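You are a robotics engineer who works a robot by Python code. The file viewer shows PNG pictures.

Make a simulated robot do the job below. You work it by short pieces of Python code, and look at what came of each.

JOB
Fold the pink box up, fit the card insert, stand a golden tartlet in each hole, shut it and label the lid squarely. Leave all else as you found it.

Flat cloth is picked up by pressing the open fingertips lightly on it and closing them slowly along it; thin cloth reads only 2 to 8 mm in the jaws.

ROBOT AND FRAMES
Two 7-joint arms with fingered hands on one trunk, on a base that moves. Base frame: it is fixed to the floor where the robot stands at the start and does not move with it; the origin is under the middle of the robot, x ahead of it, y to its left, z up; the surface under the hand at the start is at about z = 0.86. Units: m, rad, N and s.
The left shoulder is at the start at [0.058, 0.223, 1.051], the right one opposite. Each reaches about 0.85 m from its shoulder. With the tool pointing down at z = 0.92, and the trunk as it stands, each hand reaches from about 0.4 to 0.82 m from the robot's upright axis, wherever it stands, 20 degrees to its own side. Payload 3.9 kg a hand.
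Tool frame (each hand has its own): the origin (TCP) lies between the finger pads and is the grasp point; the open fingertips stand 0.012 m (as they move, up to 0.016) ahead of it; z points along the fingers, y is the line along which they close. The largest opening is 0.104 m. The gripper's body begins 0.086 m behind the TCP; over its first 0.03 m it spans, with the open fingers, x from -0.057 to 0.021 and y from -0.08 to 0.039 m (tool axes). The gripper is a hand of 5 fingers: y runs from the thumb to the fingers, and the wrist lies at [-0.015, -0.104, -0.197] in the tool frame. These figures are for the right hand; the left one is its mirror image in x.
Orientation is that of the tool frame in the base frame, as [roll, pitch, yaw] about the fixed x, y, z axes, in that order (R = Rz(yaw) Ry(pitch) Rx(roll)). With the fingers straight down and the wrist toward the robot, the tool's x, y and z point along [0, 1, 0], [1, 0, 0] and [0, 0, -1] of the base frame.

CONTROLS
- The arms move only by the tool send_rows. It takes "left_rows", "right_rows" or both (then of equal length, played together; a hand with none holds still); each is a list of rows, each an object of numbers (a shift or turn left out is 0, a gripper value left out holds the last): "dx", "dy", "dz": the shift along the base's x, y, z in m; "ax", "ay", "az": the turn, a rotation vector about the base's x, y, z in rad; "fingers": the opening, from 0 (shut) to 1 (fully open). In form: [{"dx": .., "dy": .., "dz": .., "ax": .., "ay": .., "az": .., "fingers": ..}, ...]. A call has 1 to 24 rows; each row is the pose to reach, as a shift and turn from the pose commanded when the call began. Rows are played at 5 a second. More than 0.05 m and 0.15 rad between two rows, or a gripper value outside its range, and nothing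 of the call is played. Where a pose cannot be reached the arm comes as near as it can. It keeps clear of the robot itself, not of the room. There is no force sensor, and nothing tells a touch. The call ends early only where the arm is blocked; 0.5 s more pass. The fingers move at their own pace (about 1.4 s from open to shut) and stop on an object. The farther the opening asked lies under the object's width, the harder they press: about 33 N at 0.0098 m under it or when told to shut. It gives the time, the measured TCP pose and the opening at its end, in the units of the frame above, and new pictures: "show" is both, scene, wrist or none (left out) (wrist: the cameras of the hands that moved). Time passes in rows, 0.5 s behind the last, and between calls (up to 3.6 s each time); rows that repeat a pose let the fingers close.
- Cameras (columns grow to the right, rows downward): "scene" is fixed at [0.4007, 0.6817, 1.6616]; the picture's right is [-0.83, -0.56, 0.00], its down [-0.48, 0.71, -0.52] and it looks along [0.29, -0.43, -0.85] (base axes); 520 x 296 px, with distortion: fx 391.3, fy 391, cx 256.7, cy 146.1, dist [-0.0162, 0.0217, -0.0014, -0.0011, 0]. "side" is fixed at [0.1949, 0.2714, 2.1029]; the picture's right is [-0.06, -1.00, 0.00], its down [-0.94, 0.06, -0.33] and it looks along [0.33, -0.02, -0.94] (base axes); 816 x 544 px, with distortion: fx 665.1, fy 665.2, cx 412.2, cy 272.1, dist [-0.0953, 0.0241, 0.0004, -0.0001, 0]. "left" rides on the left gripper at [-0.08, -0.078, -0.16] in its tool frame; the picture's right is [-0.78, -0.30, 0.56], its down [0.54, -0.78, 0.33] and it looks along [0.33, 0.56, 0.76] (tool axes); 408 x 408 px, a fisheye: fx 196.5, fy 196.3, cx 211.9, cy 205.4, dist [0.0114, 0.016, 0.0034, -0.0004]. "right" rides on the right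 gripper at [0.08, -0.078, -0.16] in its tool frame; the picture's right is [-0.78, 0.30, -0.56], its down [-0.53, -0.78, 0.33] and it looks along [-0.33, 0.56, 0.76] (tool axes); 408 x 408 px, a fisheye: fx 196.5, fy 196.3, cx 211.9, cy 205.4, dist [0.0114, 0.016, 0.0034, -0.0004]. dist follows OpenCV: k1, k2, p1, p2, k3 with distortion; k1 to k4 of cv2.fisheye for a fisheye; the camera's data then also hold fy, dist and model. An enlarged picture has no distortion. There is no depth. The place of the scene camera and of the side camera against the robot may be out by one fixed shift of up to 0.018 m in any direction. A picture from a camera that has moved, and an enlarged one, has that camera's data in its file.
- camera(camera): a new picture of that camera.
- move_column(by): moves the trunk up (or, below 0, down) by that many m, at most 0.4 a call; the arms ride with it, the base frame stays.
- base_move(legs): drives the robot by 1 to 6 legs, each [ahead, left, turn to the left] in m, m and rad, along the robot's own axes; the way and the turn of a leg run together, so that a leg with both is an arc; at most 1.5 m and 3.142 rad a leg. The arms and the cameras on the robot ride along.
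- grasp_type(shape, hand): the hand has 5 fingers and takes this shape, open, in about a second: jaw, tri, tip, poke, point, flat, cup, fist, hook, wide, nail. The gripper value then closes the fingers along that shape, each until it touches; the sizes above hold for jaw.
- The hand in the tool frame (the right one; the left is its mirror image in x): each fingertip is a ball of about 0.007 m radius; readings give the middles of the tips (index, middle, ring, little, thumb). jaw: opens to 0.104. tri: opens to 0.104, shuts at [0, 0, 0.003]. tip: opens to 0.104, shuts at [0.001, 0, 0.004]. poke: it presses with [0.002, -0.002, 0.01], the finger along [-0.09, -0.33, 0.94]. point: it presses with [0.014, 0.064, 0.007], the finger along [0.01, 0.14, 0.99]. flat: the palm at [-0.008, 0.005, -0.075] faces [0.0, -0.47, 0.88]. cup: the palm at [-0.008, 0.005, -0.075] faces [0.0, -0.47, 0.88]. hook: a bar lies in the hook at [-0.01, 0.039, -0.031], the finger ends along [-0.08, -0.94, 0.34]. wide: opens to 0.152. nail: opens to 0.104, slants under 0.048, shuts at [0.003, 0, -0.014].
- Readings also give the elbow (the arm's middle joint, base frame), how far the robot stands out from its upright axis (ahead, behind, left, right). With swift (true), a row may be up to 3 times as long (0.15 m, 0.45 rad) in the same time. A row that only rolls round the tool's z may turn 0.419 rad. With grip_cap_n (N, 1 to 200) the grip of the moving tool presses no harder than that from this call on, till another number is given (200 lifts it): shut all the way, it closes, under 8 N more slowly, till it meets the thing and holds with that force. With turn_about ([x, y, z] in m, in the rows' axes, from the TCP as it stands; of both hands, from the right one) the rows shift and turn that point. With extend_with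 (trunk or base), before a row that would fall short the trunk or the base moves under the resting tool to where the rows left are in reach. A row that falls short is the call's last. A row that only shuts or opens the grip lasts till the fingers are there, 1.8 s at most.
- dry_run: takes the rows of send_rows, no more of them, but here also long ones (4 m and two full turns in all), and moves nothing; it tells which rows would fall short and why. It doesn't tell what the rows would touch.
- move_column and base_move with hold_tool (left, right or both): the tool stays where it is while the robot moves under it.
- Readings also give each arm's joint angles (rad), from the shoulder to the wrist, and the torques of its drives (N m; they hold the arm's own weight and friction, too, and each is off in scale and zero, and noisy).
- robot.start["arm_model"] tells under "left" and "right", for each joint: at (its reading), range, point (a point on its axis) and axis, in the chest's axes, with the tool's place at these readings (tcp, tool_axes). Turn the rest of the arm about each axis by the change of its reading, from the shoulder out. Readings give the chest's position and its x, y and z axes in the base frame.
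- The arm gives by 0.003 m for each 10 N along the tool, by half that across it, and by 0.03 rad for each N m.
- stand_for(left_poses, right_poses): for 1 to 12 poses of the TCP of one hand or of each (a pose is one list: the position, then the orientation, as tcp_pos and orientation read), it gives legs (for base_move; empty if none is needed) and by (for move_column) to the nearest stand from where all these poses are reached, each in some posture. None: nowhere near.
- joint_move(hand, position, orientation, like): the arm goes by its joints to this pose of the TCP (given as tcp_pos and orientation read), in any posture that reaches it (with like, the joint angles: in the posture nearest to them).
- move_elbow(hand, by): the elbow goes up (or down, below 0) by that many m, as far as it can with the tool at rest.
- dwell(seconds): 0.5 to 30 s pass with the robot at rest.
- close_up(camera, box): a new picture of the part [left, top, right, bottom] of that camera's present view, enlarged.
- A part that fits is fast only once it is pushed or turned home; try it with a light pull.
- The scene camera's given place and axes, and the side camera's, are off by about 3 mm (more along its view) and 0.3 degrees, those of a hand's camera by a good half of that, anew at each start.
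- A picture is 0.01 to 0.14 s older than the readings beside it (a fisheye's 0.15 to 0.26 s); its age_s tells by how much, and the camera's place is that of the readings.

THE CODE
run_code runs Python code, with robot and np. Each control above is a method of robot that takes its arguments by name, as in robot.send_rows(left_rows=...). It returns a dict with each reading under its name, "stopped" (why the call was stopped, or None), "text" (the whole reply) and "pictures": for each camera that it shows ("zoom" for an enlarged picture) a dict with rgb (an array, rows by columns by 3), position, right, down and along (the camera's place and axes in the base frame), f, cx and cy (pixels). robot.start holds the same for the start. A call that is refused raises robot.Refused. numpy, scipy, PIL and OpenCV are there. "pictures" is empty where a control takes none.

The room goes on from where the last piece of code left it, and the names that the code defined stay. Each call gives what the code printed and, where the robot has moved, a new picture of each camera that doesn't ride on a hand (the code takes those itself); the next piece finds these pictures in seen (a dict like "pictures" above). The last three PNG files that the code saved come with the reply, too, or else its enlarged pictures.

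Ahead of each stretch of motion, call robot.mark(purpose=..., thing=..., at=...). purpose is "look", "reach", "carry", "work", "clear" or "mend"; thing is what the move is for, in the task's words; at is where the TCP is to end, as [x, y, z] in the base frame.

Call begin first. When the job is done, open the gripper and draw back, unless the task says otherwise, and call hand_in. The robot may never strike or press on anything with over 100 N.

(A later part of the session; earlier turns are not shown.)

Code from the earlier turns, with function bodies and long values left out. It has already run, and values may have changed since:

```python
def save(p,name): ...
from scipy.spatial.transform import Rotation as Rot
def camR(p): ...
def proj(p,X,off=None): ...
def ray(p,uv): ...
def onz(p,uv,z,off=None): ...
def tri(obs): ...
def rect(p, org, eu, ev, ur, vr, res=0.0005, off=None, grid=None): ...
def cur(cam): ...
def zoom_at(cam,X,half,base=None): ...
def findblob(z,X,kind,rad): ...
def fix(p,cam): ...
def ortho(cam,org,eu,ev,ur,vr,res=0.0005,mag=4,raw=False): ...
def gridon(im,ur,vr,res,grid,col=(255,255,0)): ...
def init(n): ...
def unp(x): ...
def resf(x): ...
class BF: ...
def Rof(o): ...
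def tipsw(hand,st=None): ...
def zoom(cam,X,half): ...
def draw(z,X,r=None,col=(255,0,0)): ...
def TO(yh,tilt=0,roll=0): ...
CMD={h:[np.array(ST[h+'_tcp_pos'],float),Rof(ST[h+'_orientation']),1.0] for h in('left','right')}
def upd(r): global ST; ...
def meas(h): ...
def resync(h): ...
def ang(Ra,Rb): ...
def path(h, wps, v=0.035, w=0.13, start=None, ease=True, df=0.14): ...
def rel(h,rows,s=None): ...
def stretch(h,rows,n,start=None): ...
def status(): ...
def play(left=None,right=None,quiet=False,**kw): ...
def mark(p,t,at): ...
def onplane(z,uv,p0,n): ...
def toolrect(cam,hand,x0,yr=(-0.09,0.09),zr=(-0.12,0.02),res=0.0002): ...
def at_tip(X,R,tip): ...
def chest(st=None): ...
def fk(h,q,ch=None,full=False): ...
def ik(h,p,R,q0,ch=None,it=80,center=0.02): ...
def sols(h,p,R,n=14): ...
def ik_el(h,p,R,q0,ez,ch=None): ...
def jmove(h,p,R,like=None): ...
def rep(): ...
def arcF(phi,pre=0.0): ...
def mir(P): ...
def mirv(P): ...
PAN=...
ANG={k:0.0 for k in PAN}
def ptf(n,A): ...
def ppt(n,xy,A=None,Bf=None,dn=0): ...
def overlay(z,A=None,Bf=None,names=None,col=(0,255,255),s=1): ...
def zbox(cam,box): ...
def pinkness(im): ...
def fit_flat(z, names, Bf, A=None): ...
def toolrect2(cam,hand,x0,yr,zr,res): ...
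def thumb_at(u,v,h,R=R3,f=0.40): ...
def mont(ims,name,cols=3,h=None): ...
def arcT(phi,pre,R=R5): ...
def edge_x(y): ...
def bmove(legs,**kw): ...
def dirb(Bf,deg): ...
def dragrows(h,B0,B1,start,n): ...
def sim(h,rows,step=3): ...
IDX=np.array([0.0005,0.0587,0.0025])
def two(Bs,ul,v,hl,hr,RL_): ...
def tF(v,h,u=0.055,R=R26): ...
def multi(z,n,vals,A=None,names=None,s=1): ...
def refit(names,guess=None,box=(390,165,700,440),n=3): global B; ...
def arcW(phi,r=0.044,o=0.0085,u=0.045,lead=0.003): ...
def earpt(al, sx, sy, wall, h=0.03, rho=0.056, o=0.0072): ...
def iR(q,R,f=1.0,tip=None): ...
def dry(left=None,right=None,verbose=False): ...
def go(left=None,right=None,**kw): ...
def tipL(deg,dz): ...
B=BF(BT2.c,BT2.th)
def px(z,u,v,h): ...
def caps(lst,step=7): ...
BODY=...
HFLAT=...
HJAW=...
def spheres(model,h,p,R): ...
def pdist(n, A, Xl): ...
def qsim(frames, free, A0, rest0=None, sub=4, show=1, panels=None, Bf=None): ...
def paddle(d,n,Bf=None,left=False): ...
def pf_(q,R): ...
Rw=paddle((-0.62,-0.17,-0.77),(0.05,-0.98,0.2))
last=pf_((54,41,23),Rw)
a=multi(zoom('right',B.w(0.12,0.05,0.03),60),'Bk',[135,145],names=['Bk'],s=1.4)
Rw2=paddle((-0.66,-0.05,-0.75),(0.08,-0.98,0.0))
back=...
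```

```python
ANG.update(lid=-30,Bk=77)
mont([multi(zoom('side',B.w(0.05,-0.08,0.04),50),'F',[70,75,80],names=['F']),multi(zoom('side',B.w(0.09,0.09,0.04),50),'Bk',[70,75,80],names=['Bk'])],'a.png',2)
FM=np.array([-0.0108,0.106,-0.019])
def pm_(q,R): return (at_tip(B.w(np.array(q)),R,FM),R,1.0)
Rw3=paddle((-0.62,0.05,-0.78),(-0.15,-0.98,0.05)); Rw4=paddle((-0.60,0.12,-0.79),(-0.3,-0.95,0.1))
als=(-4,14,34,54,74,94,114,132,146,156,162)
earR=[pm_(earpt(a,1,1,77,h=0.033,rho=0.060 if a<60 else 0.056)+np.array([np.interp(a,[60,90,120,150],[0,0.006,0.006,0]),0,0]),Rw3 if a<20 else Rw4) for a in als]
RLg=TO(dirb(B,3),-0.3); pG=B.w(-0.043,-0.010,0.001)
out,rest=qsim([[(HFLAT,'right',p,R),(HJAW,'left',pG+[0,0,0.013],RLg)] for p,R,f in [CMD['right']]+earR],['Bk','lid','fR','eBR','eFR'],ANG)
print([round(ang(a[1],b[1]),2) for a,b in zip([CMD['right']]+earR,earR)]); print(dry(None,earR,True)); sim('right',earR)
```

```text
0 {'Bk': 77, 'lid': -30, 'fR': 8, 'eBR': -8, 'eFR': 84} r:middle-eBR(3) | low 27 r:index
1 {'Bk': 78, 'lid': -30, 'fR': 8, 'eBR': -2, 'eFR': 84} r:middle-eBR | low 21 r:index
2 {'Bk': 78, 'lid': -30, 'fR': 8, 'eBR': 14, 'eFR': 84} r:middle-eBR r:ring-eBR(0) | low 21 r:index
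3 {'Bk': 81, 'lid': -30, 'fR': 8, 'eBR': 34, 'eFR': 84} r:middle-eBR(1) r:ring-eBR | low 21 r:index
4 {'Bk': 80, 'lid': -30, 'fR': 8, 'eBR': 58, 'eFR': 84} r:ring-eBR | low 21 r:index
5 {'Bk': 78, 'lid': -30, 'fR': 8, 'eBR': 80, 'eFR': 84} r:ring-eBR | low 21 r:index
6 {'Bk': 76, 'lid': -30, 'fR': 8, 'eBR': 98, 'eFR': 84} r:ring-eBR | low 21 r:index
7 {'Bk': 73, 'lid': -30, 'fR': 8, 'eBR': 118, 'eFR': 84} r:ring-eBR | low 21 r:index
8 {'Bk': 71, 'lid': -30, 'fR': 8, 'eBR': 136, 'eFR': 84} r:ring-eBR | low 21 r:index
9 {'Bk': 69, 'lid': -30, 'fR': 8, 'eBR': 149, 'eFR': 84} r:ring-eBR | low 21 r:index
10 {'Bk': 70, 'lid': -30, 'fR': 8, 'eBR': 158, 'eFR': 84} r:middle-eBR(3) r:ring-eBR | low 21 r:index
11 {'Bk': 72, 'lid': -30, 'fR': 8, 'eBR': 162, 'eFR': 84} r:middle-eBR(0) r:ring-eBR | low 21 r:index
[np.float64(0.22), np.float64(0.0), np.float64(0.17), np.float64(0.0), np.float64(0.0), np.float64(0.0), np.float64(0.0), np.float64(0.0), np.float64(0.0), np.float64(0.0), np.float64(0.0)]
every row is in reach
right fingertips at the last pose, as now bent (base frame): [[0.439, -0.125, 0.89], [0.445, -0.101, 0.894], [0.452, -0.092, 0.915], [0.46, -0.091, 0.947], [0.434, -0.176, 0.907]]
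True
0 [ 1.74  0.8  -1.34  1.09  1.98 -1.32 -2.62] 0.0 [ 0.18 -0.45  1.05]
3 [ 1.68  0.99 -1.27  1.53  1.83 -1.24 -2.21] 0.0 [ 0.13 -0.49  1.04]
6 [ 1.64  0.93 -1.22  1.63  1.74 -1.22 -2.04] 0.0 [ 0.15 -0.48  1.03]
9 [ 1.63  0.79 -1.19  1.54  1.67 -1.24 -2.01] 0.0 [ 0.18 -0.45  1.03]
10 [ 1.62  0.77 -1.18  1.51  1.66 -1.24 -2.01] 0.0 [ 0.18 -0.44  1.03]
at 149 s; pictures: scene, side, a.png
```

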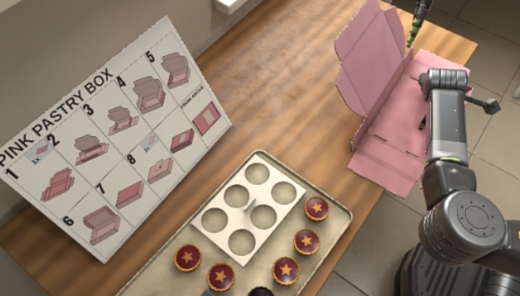

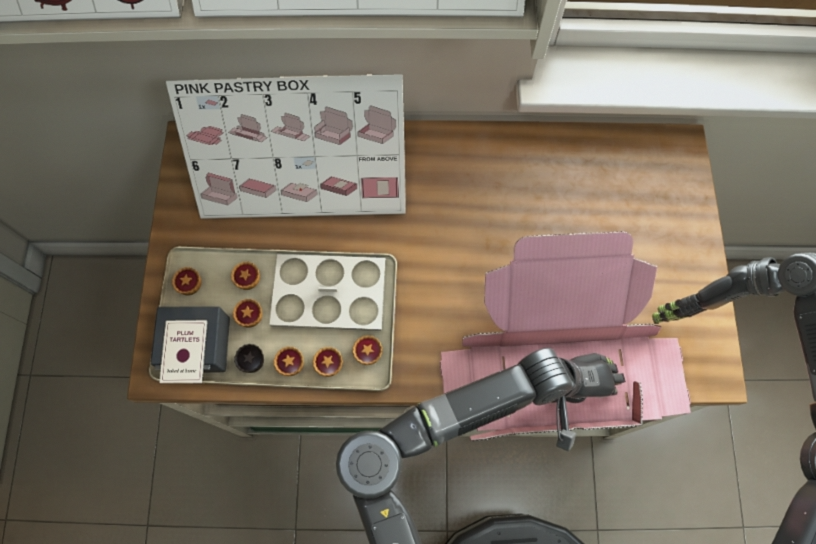

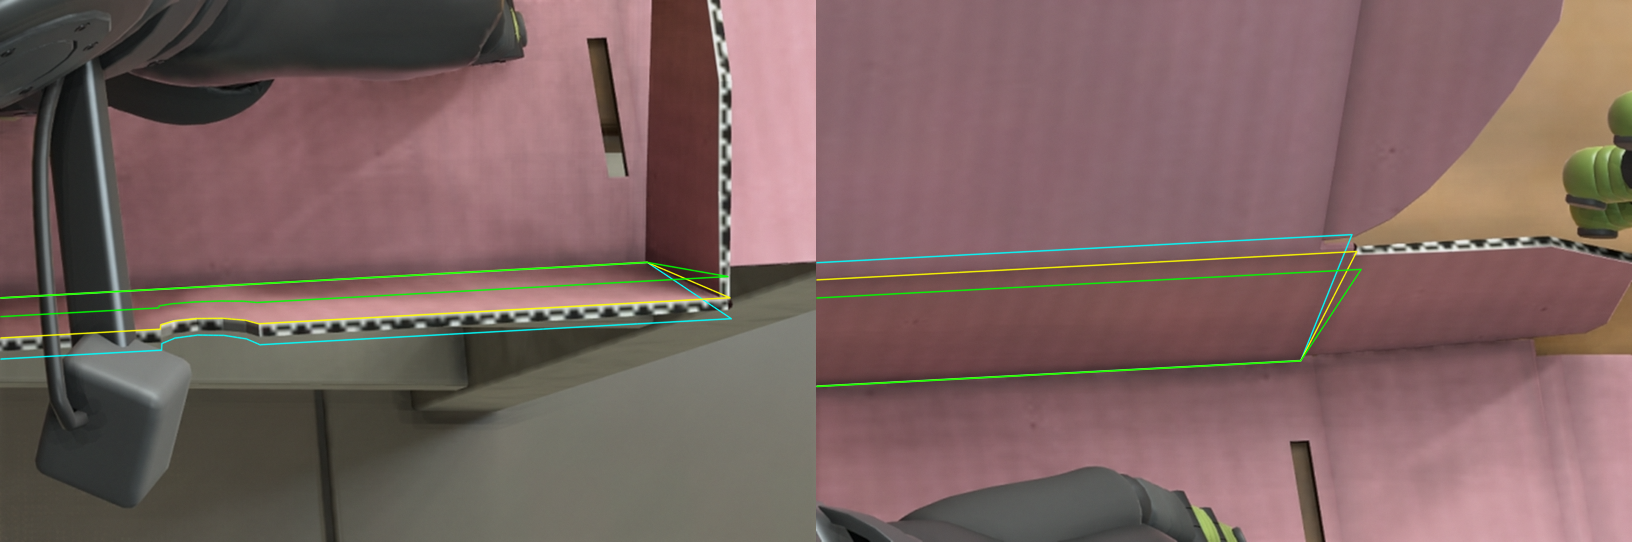

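```python
ANG.update(F=75,Bk=75)
Lh=path('left',[(CMD['left'][0]+[0,0,0.023],None,1.0,0.012),(pG+[0,0,0.021],RLg,1.0,0.025),(pG,RLg,1.0,0.009)])
key=[pm_(earpt(a,1,1,75,h=np.interp(a,[0,90,160],[0.026,0.030,0.024]),rho=0.060 if a<60 else 0.056)+np.array([np.interp(a,[60,90,120,150],[0,0.006,0.006,0]),0,0]),Rw3 if a<20 else Rw4) for a in als]
pre=stretch('right',path('right',[pm_(earpt(-17,1,1,75,h=0.028,rho=0.063),Rw3)]),len(Lh))
key[2]=(key[2][0],key[2][1],1.0)
arc=path('right',key,v=0.022,w=0.1,start=pre[-1]); print(len(Lh),len(arc))
mark('reach','pink box back right ear',pre[-1][0])
go(Lh,pre,quiet=True)
mark('work','pink box back right ear',arc[-1][0])
go(None,arc); rep()
refit(['iR','iL'],box=(410,260,720,470),n=3)
mont([multi(zoom('side',B.w(0.1,0.05,0.03),68),'eBR',[140,160],s=1),multi(zoom('right',B.w(0.09,0.06,0.03),50),'eBR',[140,160],s=1.5)],'a.png',3,h=520)
```

```text
8 10
left tcp [0.3763 0.0053 0.8733] err mm [-0.2  1.3 12.3] rot [-1.9 -0.3  0.2] w 0.0991 elbow [0.2257, 0.3746, 1.0705] q [1.808, 0.539, -1.613, 1.635, 1.946, -0.955, -0.529]
right tcp [ 0.5108 -0.1759  0.925 ] err mm [-2.7  2.9  1.1] rot [ 0.3 -0.  -0. ] w 0.0001 elbow [0.1716, -0.4508, 1.0617] q [1.778, 0.826, -1.452, 1.548, 1.792, -1.086, -2.028]
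t 154.8 chest [-0.1004, 0.0002, 1.0563]
left tips(box mm) [[14.0, -11.9, 11.9], [14.7, 4.1, 10.9], [12.6, 20.7, 13.8], [10.8, 37.4, 34.5], [-103.8, -13.9, 9.6]] 
  tool [[-4.9, 58.1, 3.0], [11.1, 59.6, 4.1], [27.8, 58.5, 1.3], [44.6, 58.3, -19.4], [-0.4, -59.7, 2.0]] tq [8.1, -1.32, -0.54, -1.15, -1.03, -0.63, -0.11]
right tips(box mm) [[85.2, 50.3, 21.3], [61.4, 57.0, 25.8], [52.4, 65.9, 45.9], [51.7, 72.4, 78.7], [135.9, 45.3, 36.5]] 
  tool [[11.0, 96.4, -25.8], [-11.3, 106.1, -19.3], [-32.8, 96.6, -22.4], [-55.2, 75.9, -36.2], [40.4, 57.4, -46.7]] tq [15.8, -0.88, 7.68, 0.7, 0.15, 0.86, 0.15]
fit n 54 med 0.09 bias 0.23 c [ 0.3866 -0.0393  0.86  ] th -0.1
at 157 s; pictures: scene, side, a.png
```

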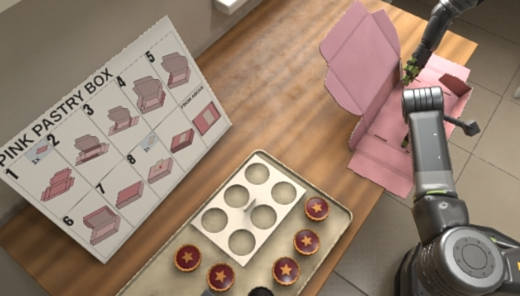

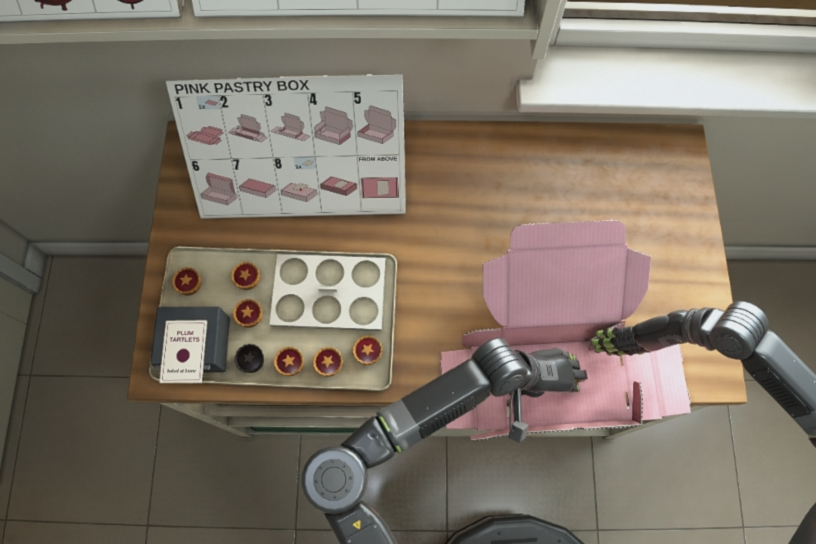

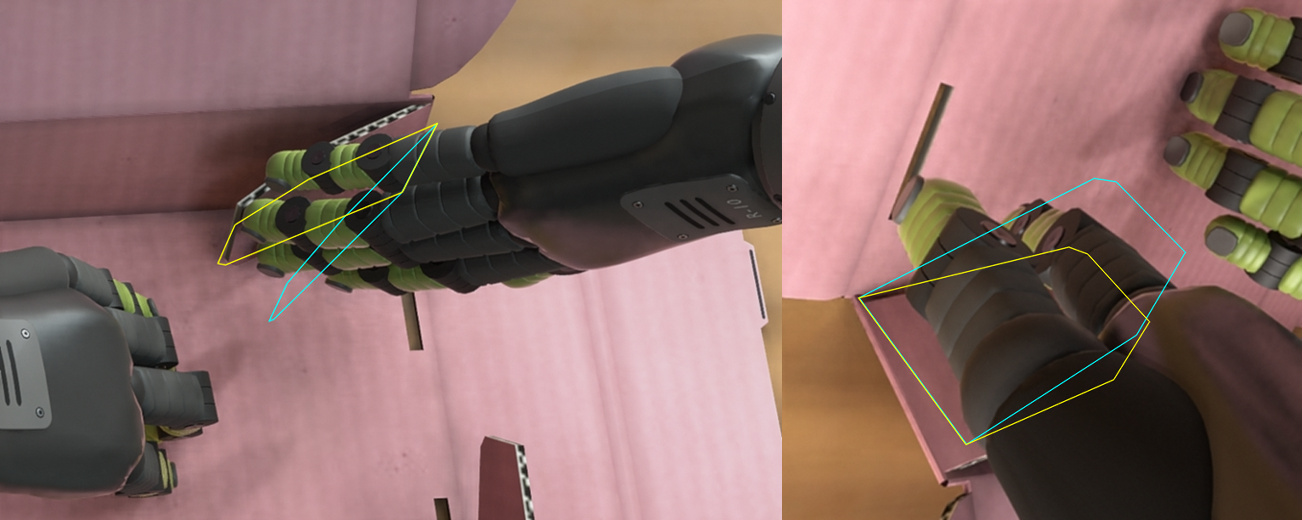

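```python
def iP(q,R,f=1.0): return (at_tip(B.w(np.array(q,float)/1000),R,IDX),R,f)
R1=TO(dirb(B,155),25)
pre=iP((256,-76,12),R1)
rel1=path('right',[pm_(earpt(135,1,1,72,h=0.030),Rw4)+(0.02,),pm_(earpt(100,1,1,74,h=0.045)+[0.008,0,0],Rw4)+(0.025,),pm_([0.165,0.015,0.075],Rot.from_matrix([Rw4,R1]).mean([0.72,0.28]).as_matrix()),pre],w=0.14)
print(len(rel1))
out,rest=qsim([[(HFLAT,'right',p,R)] for p,R,f in [CMD['right']]+rel1],['Bk','lid','fR','eBR','eFR','F'],dict(ANG,eBR=160,Bk=67),dict(ANG,eBR=86,Bk=73),show=2)
mark('clear','pink box back right ear',pre[0])
go(None,rel1)
mark('reach','pink box right side wall',pre[0])
r=upd(robot.grasp_type(shape='tip',hand='right')); print(r['right_fingertips'],r['stopped']); status()
ANG.update(eBR=84,Bk=73)
z=refit(['iR','iL'],box=(410,260,720,470),n=3); rep()
mont([multi(zoom('side',B.w(0.09,0.07,0.04),60),'Bk',[68,73],names=['Bk','eBR']),overlay(zoom('right',B.w(0.15,0.0,0.02),90),s=1.6,names=['F','eFR','Bk','eBR','oR','iR'])],'a.png',2,h=650)
```

```text
16
0 {'Bk': 65, 'lid': -30, 'fR': 8, 'eBR': 162, 'eFR': 84, 'F': 75} r:middle-eBR(1) r:ring-eBR | low 12 r:index
2 {'Bk': 68, 'lid': -30, 'fR': 8, 'eBR': 138, 'eFR': 84, 'F': 75} r:ring-eBR | low 21 r:index
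4 {'Bk': 73, 'lid': -30, 'fR': 8, 'eBR': 87, 'eFR': 84, 'F': 75}  | low 38 r:index
6 {'Bk': 73, 'lid': -30, 'fR': 8, 'eBR': 87, 'eFR': 84, 'F': 75}  | low 57 r:index
8 {'Bk': 73, 'lid': -30, 'fR': 8, 'eBR': 87, 'eFR': 84, 'F': 75}  | low 73 r:index
10 {'Bk': 73, 'lid': -30, 'fR': 8, 'eBR': 87, 'eFR': 84, 'F': 75}  | low 79 r:index
12 {'Bk': 73, 'lid': -30, 'fR': 8, 'eBR': 87, 'eFR': 84, 'F': 75}  | low 74 r:index
14 {'Bk': 73, 'lid': -30, 'fR': 8, 'eBR': 87, 'eFR': 84, 'F': 75}  | low 59 r:index
16 {'Bk': 73, 'lid': -30, 'fR': 8, 'eBR': 87, 'eFR': 84, 'F': 75}  | low 41 r:index
left tcp [0.3763 0.0049 0.8735] err mm [-0.2  0.9 12.5] rot [-1.6 -0.4  0.2] w 0.0935 elbow [0.2266, 0.376, 1.0687] q [1.808, 0.538, -1.614, 1.634, 1.943, -0.955, -0.527]
right tcp [ 0.2856 -0.3419  0.8519] err mm [-2.   2.6  2.4] rot [-0.4  0.  -0.4] w 0.0001 elbow [-0.0697, -0.5536, 1.0532] q [1.456, 1.655, -1.506, 1.866, 2.634, -0.892, -1.449]
t 161.1 chest [-0.1018, -0.0012, 1.0565]
[[-0.0004, 0.0589, 0.0026], [-0.0087, -0.0036, -0.045], [-0.0251, -0.0072, -0.0517], [-0.0372, -0.0078, -0.0542], [0.0072, -0.0541, 0.0033]] None
left tcp [0.3775 0.0043 0.8738] err mm [ 1.   0.3 12.8] rot [-1.6 -0.4  0.2] w 0.0945 elbow [0.2266, 0.376, 1.0687] q [1.808, 0.538, -1.614, 1.635, 1.943, -0.955, -0.527]
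right tcp [ 0.2854 -0.3422  0.8518] err mm [-2.2  2.3  2.3] rot [-0.4  0.  -0.4] w 0.1001 elbow [-0.0697, -0.5536, 1.0532] q [1.454, 1.656, -1.506, 1.866, 2.634, -0.89, -1.449]
t 162.1 chest [-0.1018, -0.0013, 1.0565]
fit n 62 med 0.1 bias 0.31 c [ 0.3868 -0.0393  0.86  ] th -0.08
left tips(box mm) [[14.7, -11.0, 12.1], [15.4, 5.1, 11.2], [13.3, 21.7, 14.0], [11.7, 38.3, 34.8], [-100.1, -12.3, 11.2]] 
  tool [[-4.9, 58.1, 3.0], [11.1, 59.6, 4.1], [27.8, 58.5, 1.3], [44.6, 58.3, -19.4], [0.1, -56.6, 1.3]] tq [7.66, -1.25, -0.39, -0.19, -0.72, -0.8, -0.18]
right tips(box mm) [[253.8, -77.2, 14.0], [326.6, -102.6, 31.2], [339.1, -90.4, 35.9], [345.7, -80.2, 37.9], [343.1, -127.9, -33.8]] 
  tool [[-0.4, 58.9, 2.6], [-8.7, -3.6, -45.0], [-25.1, -7.2, -51.7], [-37.2, -7.8, -54.2], [7.2, -54.1, 3.3]] tq [6.45, 3.52, 7.05, 1.11, 0.65, 0.27, 0.05]
at 164 s; pictures: scene, side, a.png
```

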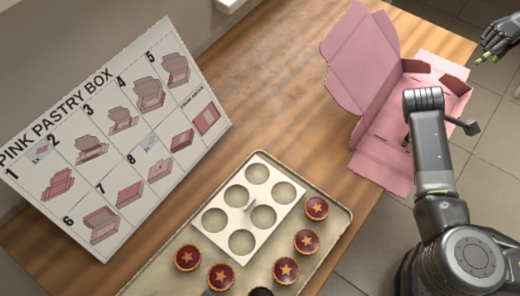

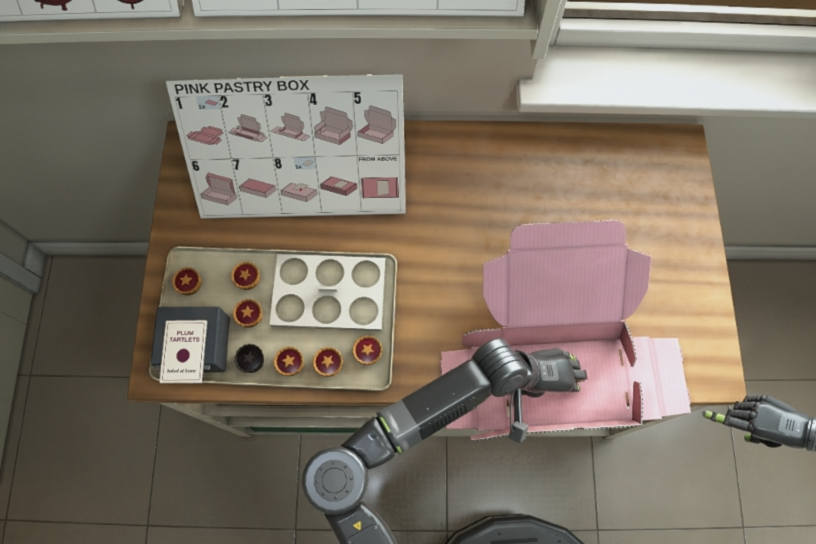

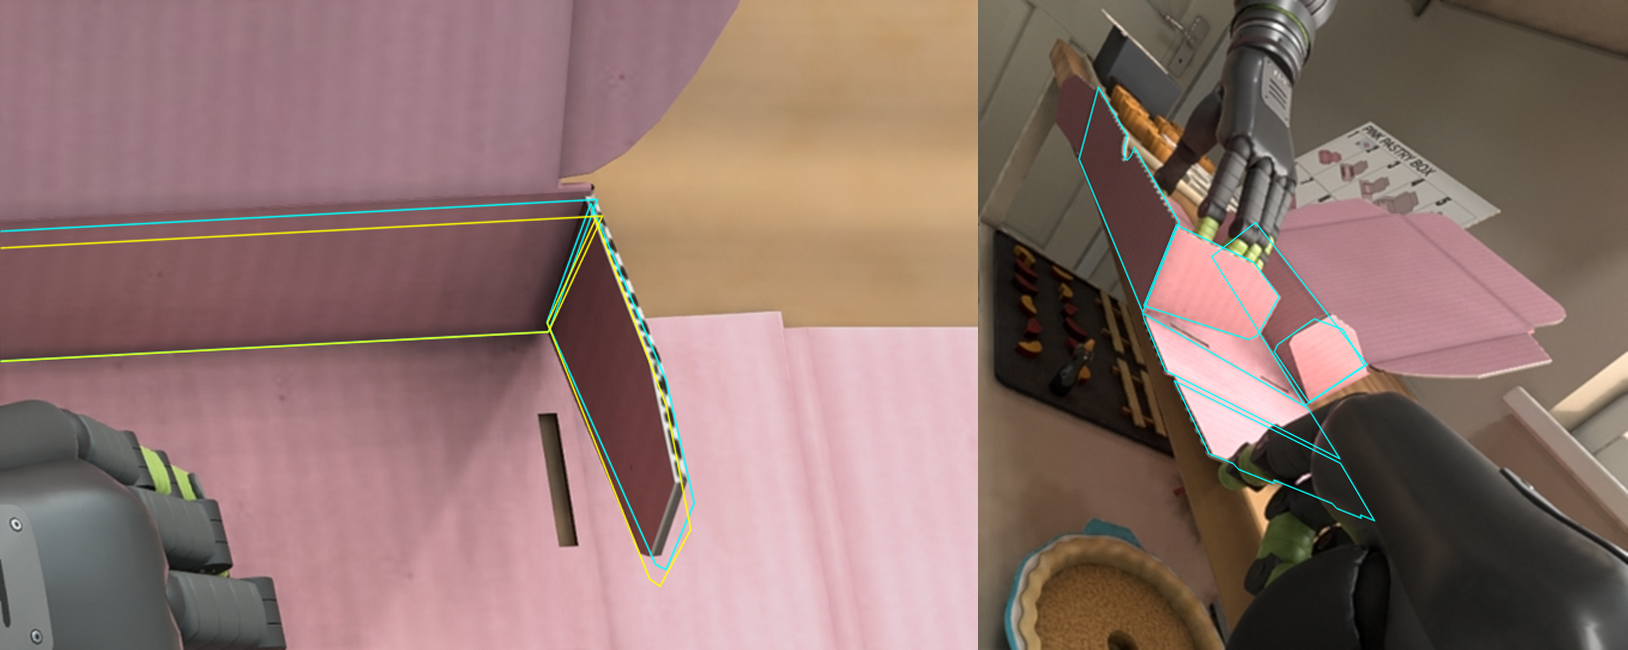

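```python
ANG.update(Bk=65,lid=-27,eBR=86,F=75)
def HTIP(f):
    yt=7+51.7*f; M=np.array([28,-78.]); T=np.array([yt,3.]); d=np.linalg.norm(T-M); l1,l2=48.2,38.6
    a=(l1*l1-l2*l2+d*d)/(2*d); hh=np.sqrt(max(l1*l1-a*a,0)); e=(T-M)/d; Pp=M+a*e+hh*np.array([e[1],-e[0]])
    return BODY+[('index',[(8,28,-78,9),(4,Pp[0],Pp[1],8.3),(0,yt,3,6.3)]),
     ('curl',[(-11,32,-80,9),(-11,33,-36,8),(-10,7,-32,7.2),(-9,-3.6,-45,6.3)]),('curl',[(-28,28,-80,9),(-27,30,-41,8),(-26,4,-38,7.2),(-25,-7,-52,6.3)]),('curl',[(-44,22,-84,8),(-40,20,-48,7.5),(-37,-8,-54,6)]),
     ('thumb',[(3,-28+12*(1-f),-85,17),(1,-38+18*(1-f),-60,15),(0,-46+28*(1-f),-42,10),(0,-7.5-51.5*f,2.5,7)])]
def iK(u,v,h,yaw,tilt,f,vel=None):
    R=TO(dirb(B,yaw),tilt); r=(at_tip(B.w(u/1000,v/1000,h/1000),R,[0,0.007+0.0517*f,0.003]),R,f)
    return r+(vel,) if vel else r
S1=path('right',[iK(244,-64,-12,155,25,1,0.015),iK(222,-61.5,-17,155,25,1,0.009)])
S2=path('right',[iK(216,-61,12,155,25,1,0.015),iK(195,-48,55,163,22,1),iK(158,-22,82,173,20,1),iK(112,-6,86,180,22,0.8),iK(80,0,68,180,25,0.45)],v=0.022,w=0.09,start=S1[-1])
S3=path('right',[iK(75,0,50,180,22,0.40),iK(82,0,38,180,15,0.30),iK(94,0,32,180,8,0.17),iK(104,0,30,180,2,0.06)],v=0.012,w=0.08,df=0.07,start=S2[-1])
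print(len(S1),len(S2),len(S3))
def qs(h,rows,free,A,show=1,rest0=None,panels=None):
    fr=[[(HTIP(f),h,p,R)] for p,R,f in [CMD[h]]+rows]; return qsim(fr,free,A,rest0,show=show,panels=panels)
out,rest=qs('right',S1+S2+S3,['oR','sR','iR'],ANG,panels=['oR','sR','iR','F','eFR','lid','fR'])
print(dry(None,S1+S2+S3,True))
```

```text
6 14 8
0 {'oR': 0, 'sR': 0, 'iR': 0}  | low -45 r:thumb
1 {'oR': 0, 'sR': 0, 'iR': 0}  | low -52 r:thumb
2 {'oR': 0, 'sR': 0, 'iR': 0}  | low -64 r:thumb
3 {'oR': 0, 'sR': 0, 'iR': 0}  | low -69 r:thumb
4 {'oR': 0, 'sR': 0, 'iR': 0}  | low -72 r:thumb
5 {'oR': 1, 'sR': 0, 'iR': 0} r:index-iR | low -73 r:thumb
6 {'oR': 2, 'sR': 2, 'iR': 2} r:index-iR | low -73 r:thumb
7 {'oR': 5, 'sR': 3, 'iR': 2} r:index-iR | low -67 r:thumb
8 {'oR': 10, 'sR': 5, 'iR': 4} r:index-iR | low -53 r:thumb
9 {'oR': 16, 'sR': 7, 'iR': 6} r:index-iR | low -37 r:thumb
10 {'oR': 23, 'sR': 10, 'iR': 8} r:index-iR | low -17 r:thumb
11 {'oR': 30, 'sR': 13, 'iR': 10} r:index-iR | low 2 r:thumb
12 {'oR': 39, 'sR': 14, 'iR': 11} r:index-iR | low 16 r:thumb
13 {'oR': 48, 'sR': 17, 'iR': 13} r:index-iR | low 28 r:thumb
Traceback (most recent call last):
  File "code67", line 18, in <module>
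    out,rest=qs('right',S1+S2+S3,['oR','sR','iR'],ANG,panels=['oR','sR','iR','F','eFR','lid','fR'])
             ~~^^^^^^^^^^^^^^^^^^^^^^^^^^^^^^^^^^^^^^^^^^^^^^^^^^^^^^^^^^^^^^^^^^^^^^^^^^^^^^^^^^^^
  File "code67", line 17, in qs
    fr=[[(HTIP(f),h,p,R)] for p,R,f in [CMD[h]]+rows]; return qsim(fr,free,A,rest0,show=show,panels=panels)
                                                              ~~~~^^^^^^^^^^^^^^^^^^^^^^^^^^^^^^^^^^^^^^^^^
  File "code56", line 36, in qsim
    N,X1,Rd=sph(fr); ns=max(1,int(np.abs(X1-X0)[Rd<0.012].max()/0.003)+1)
                                         ~~^~~
ValueError: operands could not be broadcast together with shapes (125,3) (126,3)
at 164 s; pictures: none, as the robot has not moved
```

```python
def caps(lst):
    S=[]
    for name,pts in lst:
        for a,b in zip(pts[:-1],pts[1:]):
            a=np.array(a,float);b=np.array(b,float)
            for s in np.linspace(0,1,8): S.append((name,a+(b-a)*s))
    return [s[0] for s in S],np.array([s[1] for s in S])/1000
out,rest=qs('right',S1+S2+S3,['oR','sR','iR'],ANG,panels=['oR','sR','iR','F','eFR','lid','fR'])
print(dry(None,S1+S2+S3,True))
```

```text
0 {'oR': 0, 'sR': 0, 'iR': 0}  | low -45 r:thumb
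1 {'oR': 0, 'sR': 0, 'iR': 0}  | low -52 r:thumb
2 {'oR': 0, 'sR': 0, 'iR': 0}  | low -64 r:thumb
3 {'oR': 0, 'sR': 0, 'iR': 0}  | low -69 r:thumb
4 {'oR': 0, 'sR': 0, 'iR': 0}  | low -72 r:thumb
5 {'oR': 0, 'sR': 0, 'iR': 0} r:index-iR | low -73 r:thumb
6 {'oR': 3, 'sR': 2, 'iR': 1} r:index-iR | low -73 r:thumb
7 {'oR': 5, 'sR': 3, 'iR': 2} r:index-iR | low -67 r:thumb
8 {'oR': 10, 'sR': 5, 'iR': 5} r:index-iR | low -53 r:thumb
9 {'oR': 16, 'sR': 7, 'iR': 6} r:index-iR | low -37 r:thumb
10 {'oR': 24, 'sR': 9, 'iR': 8} r:index-iR | low -17 r:thumb
11 {'oR': 30, 'sR': 13, 'iR': 11} r:index-iR | low 2 r:thumb
12 {'oR': 39, 'sR': 14, 'iR': 11} r:index-iR | low 16 r:thumb
13 {'oR': 48, 'sR': 17, 'iR': 13} r:index-iR | low 28 r:thumb
14 {'oR': 55, 'sR': 22, 'iR': 17} r:index-iR | low 36 r:thumb
15 {'oR': 62, 'sR': 26, 'iR': 20} r:index-iR | low 39 r:thumb
16 {'oR': 64, 'sR': 36, 'iR': 30} r:index-iR | low 42 r:thumb
17 {'oR': 57, 'sR': 47, 'iR': 42} r:index-iR | low 43 r:thumb
18 {'oR': 39, 'sR': 25, 'iR': 22} r:thumb-iR | low 42 r:thumb
19 {'oR': 66, 'sR': 12, 'iR': -1} r:thumb-oR r:thumb-sR r:curl-iR r:thumb-iR | low 38 r:thumb
20 {'oR': 78, 'sR': -2, 'iR': -2} r:thumb-oR r:thumb-sR(1) r:curl-iR r:thumb-iR | low 36 r:thumb
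21 {'oR': 81, 'sR': -17, 'iR': 13} r:thumb-oR r:thumb-sR(1) r:curl-iR r:thumb-iR | low 30 r:thumb
22 {'oR': 85, 'sR': -36, 'iR': 33} r:thumb-oR r:thumb-sR(1) r:curl-iR r:thumb-iR r:thumb-eFR(1) | low 23 r:thumb
23 {'oR': 86, 'sR': -47, 'iR': 47} r:thumb-oR r:thumb-sR r:curl-iR r:palm-iR(1) r:thumb-iR r:thumb-eFR(1) | low 20 r:thumb
24 {'oR': 86, 'sR': -48, 'iR': 50} r:thumb-oR r:thumb-sR r:curl-iR r:palm-iR r:thumb-iR r:thumb-eFR(1) | low 20 r:thumb
25 {'oR': 87, 'sR': -47, 'iR': 52} r:thumb-oR r:thumb-sR r:curl-iR r:palm-iR r:thumb-iR r:thumb-eFR(1) | low 20 r:thumb
26 {'oR': 87, 'sR': -45, 'iR': 51} r:thumb-oR r:thumb-sR r:curl-iR r:palm-iR r:thumb-iR r:thumb-eFR(1) | low 21 r:thumb
27 {'oR': 89, 'sR': -43, 'iR': 49} r:thumb-oR r:thumb-sR r:curl-iR r:palm-iR r:thumb-iR r:thumb-eFR(1) | low 22 r:thumb
28 {'oR': 89, 'sR': -43, 'iR': 50} r:thumb-oR r:thumb-sR r:curl-iR r:palm-iR r:thumb-iR r:thumb-eFR(1) | low 23 r:thumb
every row is in reach
right fingertips at the last pose, as now bent (base frame): [[0.384, -0.093, 0.894], [0.393, -0.156, 0.941], [0.409, -0.16, 0.949], [0.421, -0.161, 0.955], [0.383, -0.211, 0.89]]
True
at 166 s; pictures: scene, side
```

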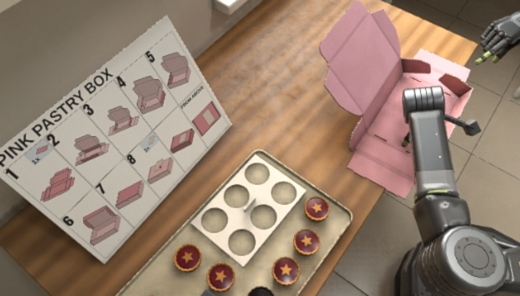

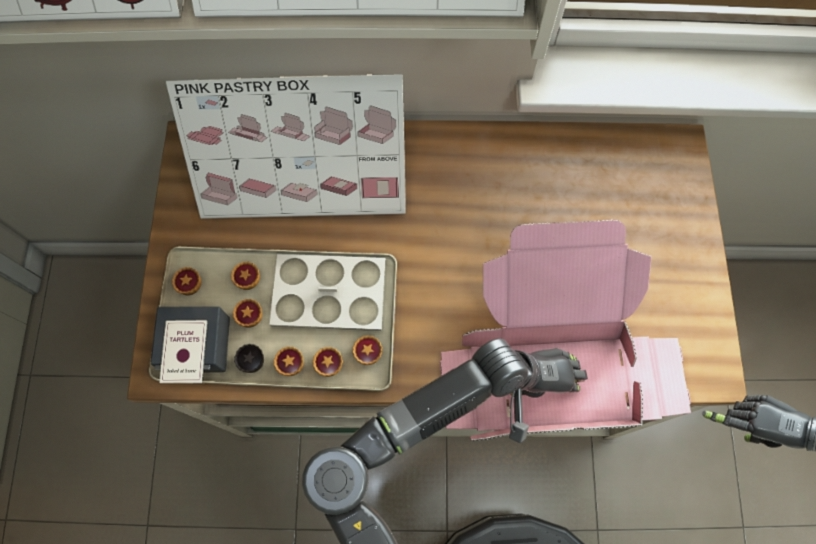

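```python
import inspect, time
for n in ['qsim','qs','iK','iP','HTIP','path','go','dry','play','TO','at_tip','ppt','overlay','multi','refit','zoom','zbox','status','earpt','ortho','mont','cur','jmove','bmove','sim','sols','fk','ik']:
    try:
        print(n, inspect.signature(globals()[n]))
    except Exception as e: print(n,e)
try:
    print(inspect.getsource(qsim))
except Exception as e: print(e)
print(ANG)
print(PAN.keys())
for k,v in PAN.items(): print(k,v)
```

```text
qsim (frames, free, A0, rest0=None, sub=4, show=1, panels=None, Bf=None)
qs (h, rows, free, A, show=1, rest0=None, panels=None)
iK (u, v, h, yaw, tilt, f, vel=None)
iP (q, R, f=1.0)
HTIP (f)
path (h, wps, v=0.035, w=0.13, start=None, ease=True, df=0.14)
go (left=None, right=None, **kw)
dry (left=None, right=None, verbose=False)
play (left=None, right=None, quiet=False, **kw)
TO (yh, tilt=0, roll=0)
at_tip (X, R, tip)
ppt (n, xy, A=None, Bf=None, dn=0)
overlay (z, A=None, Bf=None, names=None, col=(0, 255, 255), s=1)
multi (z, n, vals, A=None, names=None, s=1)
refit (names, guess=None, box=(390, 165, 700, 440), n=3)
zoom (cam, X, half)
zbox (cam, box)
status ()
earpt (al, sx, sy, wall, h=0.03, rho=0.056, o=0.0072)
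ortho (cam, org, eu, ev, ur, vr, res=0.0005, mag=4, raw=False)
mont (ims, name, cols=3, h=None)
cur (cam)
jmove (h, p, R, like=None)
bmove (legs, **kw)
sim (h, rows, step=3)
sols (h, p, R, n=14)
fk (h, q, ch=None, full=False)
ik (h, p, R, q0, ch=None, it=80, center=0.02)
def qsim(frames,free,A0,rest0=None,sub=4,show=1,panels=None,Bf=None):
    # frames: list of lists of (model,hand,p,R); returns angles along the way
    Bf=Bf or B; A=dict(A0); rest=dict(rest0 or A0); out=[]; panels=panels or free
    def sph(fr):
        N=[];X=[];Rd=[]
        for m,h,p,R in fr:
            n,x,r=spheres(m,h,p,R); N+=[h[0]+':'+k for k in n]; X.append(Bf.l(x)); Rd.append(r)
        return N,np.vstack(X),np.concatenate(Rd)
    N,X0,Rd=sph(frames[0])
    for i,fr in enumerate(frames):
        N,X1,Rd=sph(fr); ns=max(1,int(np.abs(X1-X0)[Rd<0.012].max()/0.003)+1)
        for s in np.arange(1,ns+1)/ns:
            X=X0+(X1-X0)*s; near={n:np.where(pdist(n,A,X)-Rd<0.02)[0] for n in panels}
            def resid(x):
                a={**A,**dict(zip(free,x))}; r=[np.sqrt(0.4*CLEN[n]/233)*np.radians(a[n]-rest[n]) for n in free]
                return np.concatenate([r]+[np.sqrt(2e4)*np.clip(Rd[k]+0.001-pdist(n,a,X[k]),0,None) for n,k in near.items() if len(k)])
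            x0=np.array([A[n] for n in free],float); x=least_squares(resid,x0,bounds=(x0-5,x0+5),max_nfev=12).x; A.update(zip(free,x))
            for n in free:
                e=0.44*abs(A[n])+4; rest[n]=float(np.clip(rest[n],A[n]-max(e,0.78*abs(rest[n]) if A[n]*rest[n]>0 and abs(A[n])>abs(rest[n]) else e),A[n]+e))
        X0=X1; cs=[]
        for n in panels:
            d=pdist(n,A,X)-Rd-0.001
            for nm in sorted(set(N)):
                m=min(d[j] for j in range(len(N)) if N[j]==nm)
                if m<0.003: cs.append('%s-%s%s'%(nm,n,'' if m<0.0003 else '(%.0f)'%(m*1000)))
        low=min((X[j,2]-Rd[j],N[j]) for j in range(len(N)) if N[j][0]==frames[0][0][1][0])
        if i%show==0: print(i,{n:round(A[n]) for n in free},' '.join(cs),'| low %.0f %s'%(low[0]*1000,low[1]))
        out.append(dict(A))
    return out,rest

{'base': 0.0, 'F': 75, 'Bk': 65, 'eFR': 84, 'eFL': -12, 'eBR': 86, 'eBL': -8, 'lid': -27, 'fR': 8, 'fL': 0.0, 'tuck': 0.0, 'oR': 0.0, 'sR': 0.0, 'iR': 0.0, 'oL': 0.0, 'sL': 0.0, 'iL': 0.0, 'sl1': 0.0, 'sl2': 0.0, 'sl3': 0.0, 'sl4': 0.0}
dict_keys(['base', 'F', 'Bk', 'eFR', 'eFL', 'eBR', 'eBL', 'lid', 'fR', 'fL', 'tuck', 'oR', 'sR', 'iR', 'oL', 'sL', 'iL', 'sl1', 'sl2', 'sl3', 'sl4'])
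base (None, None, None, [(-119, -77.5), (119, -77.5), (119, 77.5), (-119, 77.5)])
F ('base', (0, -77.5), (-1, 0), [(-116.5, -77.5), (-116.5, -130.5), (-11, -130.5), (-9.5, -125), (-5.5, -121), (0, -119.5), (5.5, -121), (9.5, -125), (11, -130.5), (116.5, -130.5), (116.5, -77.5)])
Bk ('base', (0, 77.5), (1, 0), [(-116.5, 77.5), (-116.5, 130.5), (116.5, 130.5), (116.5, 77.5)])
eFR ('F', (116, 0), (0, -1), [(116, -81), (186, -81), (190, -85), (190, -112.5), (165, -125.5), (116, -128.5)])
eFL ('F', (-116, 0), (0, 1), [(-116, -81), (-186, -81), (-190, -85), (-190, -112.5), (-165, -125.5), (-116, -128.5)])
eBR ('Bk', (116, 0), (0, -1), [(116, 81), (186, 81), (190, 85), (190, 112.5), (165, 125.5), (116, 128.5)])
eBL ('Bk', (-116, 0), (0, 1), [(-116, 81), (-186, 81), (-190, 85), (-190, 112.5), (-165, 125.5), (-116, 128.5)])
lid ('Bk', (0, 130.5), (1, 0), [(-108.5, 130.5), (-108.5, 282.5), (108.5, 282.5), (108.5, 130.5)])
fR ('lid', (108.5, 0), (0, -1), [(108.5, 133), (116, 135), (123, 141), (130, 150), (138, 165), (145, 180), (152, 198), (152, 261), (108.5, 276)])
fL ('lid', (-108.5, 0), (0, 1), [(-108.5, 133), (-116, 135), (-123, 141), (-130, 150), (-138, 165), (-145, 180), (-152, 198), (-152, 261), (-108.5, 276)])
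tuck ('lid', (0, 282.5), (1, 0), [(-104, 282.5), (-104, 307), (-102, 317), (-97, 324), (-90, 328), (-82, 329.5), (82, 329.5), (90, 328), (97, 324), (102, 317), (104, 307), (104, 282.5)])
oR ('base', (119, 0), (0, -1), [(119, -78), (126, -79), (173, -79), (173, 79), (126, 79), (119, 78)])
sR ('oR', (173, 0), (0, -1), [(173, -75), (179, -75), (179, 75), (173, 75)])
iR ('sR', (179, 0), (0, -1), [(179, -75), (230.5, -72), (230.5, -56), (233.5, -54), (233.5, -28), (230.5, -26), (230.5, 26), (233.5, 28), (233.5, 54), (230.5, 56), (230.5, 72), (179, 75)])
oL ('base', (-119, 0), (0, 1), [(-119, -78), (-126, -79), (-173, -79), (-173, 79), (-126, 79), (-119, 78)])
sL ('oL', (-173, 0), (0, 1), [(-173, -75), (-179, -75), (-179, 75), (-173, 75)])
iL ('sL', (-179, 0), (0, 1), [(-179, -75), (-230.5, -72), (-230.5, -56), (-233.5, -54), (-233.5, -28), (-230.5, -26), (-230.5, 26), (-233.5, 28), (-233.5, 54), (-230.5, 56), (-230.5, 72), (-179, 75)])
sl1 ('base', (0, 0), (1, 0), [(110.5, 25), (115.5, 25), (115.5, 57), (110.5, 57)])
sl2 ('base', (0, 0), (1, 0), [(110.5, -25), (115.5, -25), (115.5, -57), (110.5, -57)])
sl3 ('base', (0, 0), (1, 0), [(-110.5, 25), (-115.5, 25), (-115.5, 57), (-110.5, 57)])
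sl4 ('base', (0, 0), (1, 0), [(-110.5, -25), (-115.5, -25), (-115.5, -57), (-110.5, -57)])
at 166 s; pictures: none, as the robot has not moved
```

```python
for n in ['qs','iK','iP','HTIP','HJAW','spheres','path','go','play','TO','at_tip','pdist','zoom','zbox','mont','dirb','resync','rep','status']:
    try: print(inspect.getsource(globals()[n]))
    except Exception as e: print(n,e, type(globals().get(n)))
z1=zoom('side',B.w(0.05,0.03,0.02),0.25); z2=zoom('scene',B.w(0.05,0.03,0.02),0.25)
print(z1.keys())
```

```text
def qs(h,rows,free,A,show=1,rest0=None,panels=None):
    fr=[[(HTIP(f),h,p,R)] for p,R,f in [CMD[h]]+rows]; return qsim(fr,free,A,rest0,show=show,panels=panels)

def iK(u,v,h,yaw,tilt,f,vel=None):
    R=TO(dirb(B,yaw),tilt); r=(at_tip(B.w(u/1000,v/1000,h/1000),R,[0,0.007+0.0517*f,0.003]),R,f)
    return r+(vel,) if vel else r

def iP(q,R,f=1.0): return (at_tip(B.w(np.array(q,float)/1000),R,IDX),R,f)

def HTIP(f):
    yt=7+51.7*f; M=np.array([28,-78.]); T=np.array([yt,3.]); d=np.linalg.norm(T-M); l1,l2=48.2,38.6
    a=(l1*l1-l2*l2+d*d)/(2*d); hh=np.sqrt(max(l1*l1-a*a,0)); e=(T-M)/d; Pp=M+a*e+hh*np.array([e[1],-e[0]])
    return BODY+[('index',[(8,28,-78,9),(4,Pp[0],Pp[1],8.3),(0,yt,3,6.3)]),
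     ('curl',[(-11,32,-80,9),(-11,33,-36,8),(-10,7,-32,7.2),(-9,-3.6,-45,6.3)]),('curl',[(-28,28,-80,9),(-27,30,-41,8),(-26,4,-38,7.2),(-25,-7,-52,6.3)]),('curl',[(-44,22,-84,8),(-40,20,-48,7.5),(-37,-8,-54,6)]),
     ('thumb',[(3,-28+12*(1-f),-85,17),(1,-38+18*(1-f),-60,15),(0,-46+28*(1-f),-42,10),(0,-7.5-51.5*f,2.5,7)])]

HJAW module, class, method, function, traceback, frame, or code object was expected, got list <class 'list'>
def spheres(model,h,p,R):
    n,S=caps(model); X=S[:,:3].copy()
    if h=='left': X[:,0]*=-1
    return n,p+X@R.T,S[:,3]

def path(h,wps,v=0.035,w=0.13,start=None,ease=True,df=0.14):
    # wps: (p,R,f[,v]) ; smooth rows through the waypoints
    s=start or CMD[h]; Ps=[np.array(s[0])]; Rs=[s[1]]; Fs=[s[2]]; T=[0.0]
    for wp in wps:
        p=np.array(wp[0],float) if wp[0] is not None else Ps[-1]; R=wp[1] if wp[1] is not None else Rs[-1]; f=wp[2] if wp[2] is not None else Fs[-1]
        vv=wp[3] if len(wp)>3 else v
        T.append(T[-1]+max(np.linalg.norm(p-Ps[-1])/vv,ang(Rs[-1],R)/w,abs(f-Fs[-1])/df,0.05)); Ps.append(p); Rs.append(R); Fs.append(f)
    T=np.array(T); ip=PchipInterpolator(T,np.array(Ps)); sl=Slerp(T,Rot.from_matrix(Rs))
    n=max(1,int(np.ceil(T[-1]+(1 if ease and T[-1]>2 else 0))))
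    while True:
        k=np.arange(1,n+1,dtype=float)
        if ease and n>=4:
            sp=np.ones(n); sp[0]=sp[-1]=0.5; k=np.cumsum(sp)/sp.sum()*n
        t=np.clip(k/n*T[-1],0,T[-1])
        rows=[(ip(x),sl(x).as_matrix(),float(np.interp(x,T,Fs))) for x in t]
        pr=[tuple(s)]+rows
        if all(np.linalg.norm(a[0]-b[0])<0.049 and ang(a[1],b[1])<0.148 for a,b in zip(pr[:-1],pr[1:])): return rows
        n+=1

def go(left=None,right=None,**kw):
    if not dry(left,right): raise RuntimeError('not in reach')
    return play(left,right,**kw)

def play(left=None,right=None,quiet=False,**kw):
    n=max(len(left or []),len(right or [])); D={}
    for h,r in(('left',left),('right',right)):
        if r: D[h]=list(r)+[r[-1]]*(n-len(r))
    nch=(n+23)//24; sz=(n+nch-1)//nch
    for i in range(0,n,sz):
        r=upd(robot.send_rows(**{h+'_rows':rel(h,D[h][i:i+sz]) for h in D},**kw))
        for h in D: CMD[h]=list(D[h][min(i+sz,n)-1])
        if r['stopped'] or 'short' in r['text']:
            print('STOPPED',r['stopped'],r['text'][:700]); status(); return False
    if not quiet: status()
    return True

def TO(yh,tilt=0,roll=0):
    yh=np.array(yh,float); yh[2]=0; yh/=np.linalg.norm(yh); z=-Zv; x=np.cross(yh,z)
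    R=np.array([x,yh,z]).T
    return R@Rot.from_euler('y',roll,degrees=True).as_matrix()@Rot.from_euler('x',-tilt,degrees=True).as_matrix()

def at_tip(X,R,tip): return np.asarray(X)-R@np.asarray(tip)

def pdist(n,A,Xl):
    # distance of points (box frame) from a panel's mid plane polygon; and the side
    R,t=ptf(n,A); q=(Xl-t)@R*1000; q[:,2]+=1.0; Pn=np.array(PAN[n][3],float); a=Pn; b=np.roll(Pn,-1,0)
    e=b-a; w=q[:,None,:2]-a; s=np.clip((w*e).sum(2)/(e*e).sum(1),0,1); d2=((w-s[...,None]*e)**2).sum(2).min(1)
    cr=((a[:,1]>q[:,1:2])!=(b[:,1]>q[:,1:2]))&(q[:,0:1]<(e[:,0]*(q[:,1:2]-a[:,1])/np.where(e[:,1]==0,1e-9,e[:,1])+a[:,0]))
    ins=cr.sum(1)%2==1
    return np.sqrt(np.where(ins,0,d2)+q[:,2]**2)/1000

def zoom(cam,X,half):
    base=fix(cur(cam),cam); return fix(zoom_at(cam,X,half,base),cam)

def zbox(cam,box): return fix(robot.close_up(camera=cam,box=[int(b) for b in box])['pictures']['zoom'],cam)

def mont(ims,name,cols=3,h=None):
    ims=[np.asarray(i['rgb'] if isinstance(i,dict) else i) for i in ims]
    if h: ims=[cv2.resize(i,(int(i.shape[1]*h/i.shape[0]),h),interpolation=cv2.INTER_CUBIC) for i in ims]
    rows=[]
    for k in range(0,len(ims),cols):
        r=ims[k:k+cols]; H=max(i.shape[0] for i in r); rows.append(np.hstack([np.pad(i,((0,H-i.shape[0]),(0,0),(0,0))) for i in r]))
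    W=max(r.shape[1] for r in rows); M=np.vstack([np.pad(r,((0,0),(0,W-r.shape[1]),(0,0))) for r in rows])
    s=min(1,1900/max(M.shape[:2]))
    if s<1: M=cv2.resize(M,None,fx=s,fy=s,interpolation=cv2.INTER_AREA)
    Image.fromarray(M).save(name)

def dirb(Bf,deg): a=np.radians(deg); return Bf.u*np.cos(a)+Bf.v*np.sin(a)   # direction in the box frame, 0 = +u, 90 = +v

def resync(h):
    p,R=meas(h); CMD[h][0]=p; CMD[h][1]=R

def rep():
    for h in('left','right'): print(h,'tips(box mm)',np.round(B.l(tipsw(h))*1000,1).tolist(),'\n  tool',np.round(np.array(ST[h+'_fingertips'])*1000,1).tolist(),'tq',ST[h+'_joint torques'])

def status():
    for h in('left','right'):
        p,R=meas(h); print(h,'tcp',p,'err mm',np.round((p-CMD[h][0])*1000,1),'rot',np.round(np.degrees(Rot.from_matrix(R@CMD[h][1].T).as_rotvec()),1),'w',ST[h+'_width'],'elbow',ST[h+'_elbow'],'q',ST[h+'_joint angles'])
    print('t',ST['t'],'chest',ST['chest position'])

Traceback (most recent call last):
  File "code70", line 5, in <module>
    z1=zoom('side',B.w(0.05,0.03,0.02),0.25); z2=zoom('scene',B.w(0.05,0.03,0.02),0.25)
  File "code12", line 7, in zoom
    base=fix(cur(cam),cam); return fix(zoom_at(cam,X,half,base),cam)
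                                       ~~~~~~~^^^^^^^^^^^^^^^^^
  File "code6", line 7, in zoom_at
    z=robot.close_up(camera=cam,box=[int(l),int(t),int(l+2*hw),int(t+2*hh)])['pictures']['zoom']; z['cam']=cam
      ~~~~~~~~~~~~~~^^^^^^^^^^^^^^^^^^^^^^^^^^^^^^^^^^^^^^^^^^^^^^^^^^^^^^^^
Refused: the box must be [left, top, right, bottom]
at 168 s; pictures: none, as the robot has not moved
```

```python
print(BODY); print(HJAW)
z1=zoom('side',B.w(0.05,0.03,0.02),170); z2=zoom('scene',B.w(0.05,0.03,0.02),130)
mont([z1,z2],'a.png',cols=2,h=620)
status(); rep()
```

```text
[('palm', [(5, 18, -88, 17), (3, -55, -138, 20)]), ('palm', [(-17, 20, -90, 17), (-15, -55, -138, 24)]), ('palm', [(-40, 14, -92, 17), (-32, -55, -138, 20)]), ('wrist', [(-15, -62, -142, 36), (-15, -104, -197, 48)]), ('cam', [(80, -78, -165, 22), (80, -79, -166, 22)]), ('cam', [(80, -80, -170, 10), (15, -80, -165, 8)])]
[('palm', [(5, 18, -88, 17), (3, -55, -138, 20)]), ('palm', [(-17, 20, -90, 17), (-15, -55, -138, 24)]), ('palm', [(-40, 14, -92, 17), (-32, -55, -138, 20)]), ('wrist', [(-15, -62, -142, 36), (-15, -104, -197, 48)]), ('cam', [(80, -78, -165, 22), (80, -79, -166, 22)]), ('cam', [(80, -80, -170, 10), (15, -80, -165, 8)]), ('index', [(8, 28, -78, 9), (7, 45, -33, 8.5), (6, 58, 3, 6.3)]), ('middle', [(-11, 32, -80, 9), (-11, 56, -40, 8.5), (-11, 59, 4, 6.3)]), ('ring', [(-28, 28, -80, 9), (-28, 52, -38, 8.5), (-28, 59, 1, 6.3)]), ('little', [(-44, 22, -84, 8), (-44, 45, -50, 7.5), (-43, 56, -19, 6)]), ('thumb', [(3, -28, -85, 17), (1, -38, -60, 15), (0, -46, -42, 10), (0, -59, 2, 7)])]
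left tcp [0.3775 0.0043 0.8738] err mm [ 1.   0.3 12.8] rot [-1.6 -0.4  0.2] w 0.0945 elbow [0.2266, 0.376, 1.0687] q [1.808, 0.538, -1.614, 1.635, 1.943, -0.955, -0.527]
right tcp [ 0.2854 -0.3422  0.8518] err mm [-2.2  2.3  2.3] rot [-0.4  0.  -0.4] w 0.1001 elbow [-0.0697, -0.5536, 1.0532] q [1.454, 1.656, -1.506, 1.866, 2.634, -0.89, -1.449]
t 162.1 chest [-0.1018, -0.0013, 1.0565]
left tips(box mm) [[14.7, -11.0, 12.1], [15.4, 5.1, 11.2], [13.3, 21.7, 14.0], [11.7, 38.3, 34.8], [-100.1, -12.3, 11.2]] 
  tool [[-4.9, 58.1, 3.0], [11.1, 59.6, 4.1], [27.8, 58.5, 1.3], [44.6, 58.3, -19.4], [0.1, -56.6, 1.3]] tq [7.66, -1.25, -0.39, -0.19, -0.72, -0.8, -0.18]
right tips(box mm) [[253.8, -77.2, 14.0], [326.6, -102.6, 31.2], [339.1, -90.4, 35.9], [345.7, -80.2, 37.9], [343.1, -127.9, -33.8]] 
  tool [[-0.4, 58.9, 2.6], [-8.7, -3.6, -45.0], [-25.1, -7.2, -51.7], [-37.2, -7.8, -54.2], [7.2, -54.1, 3.3]] tq [6.45, 3.52, 7.05, 1.11, 0.65, 0.27, 0.05]
at 171 s; pictures: a.png
```

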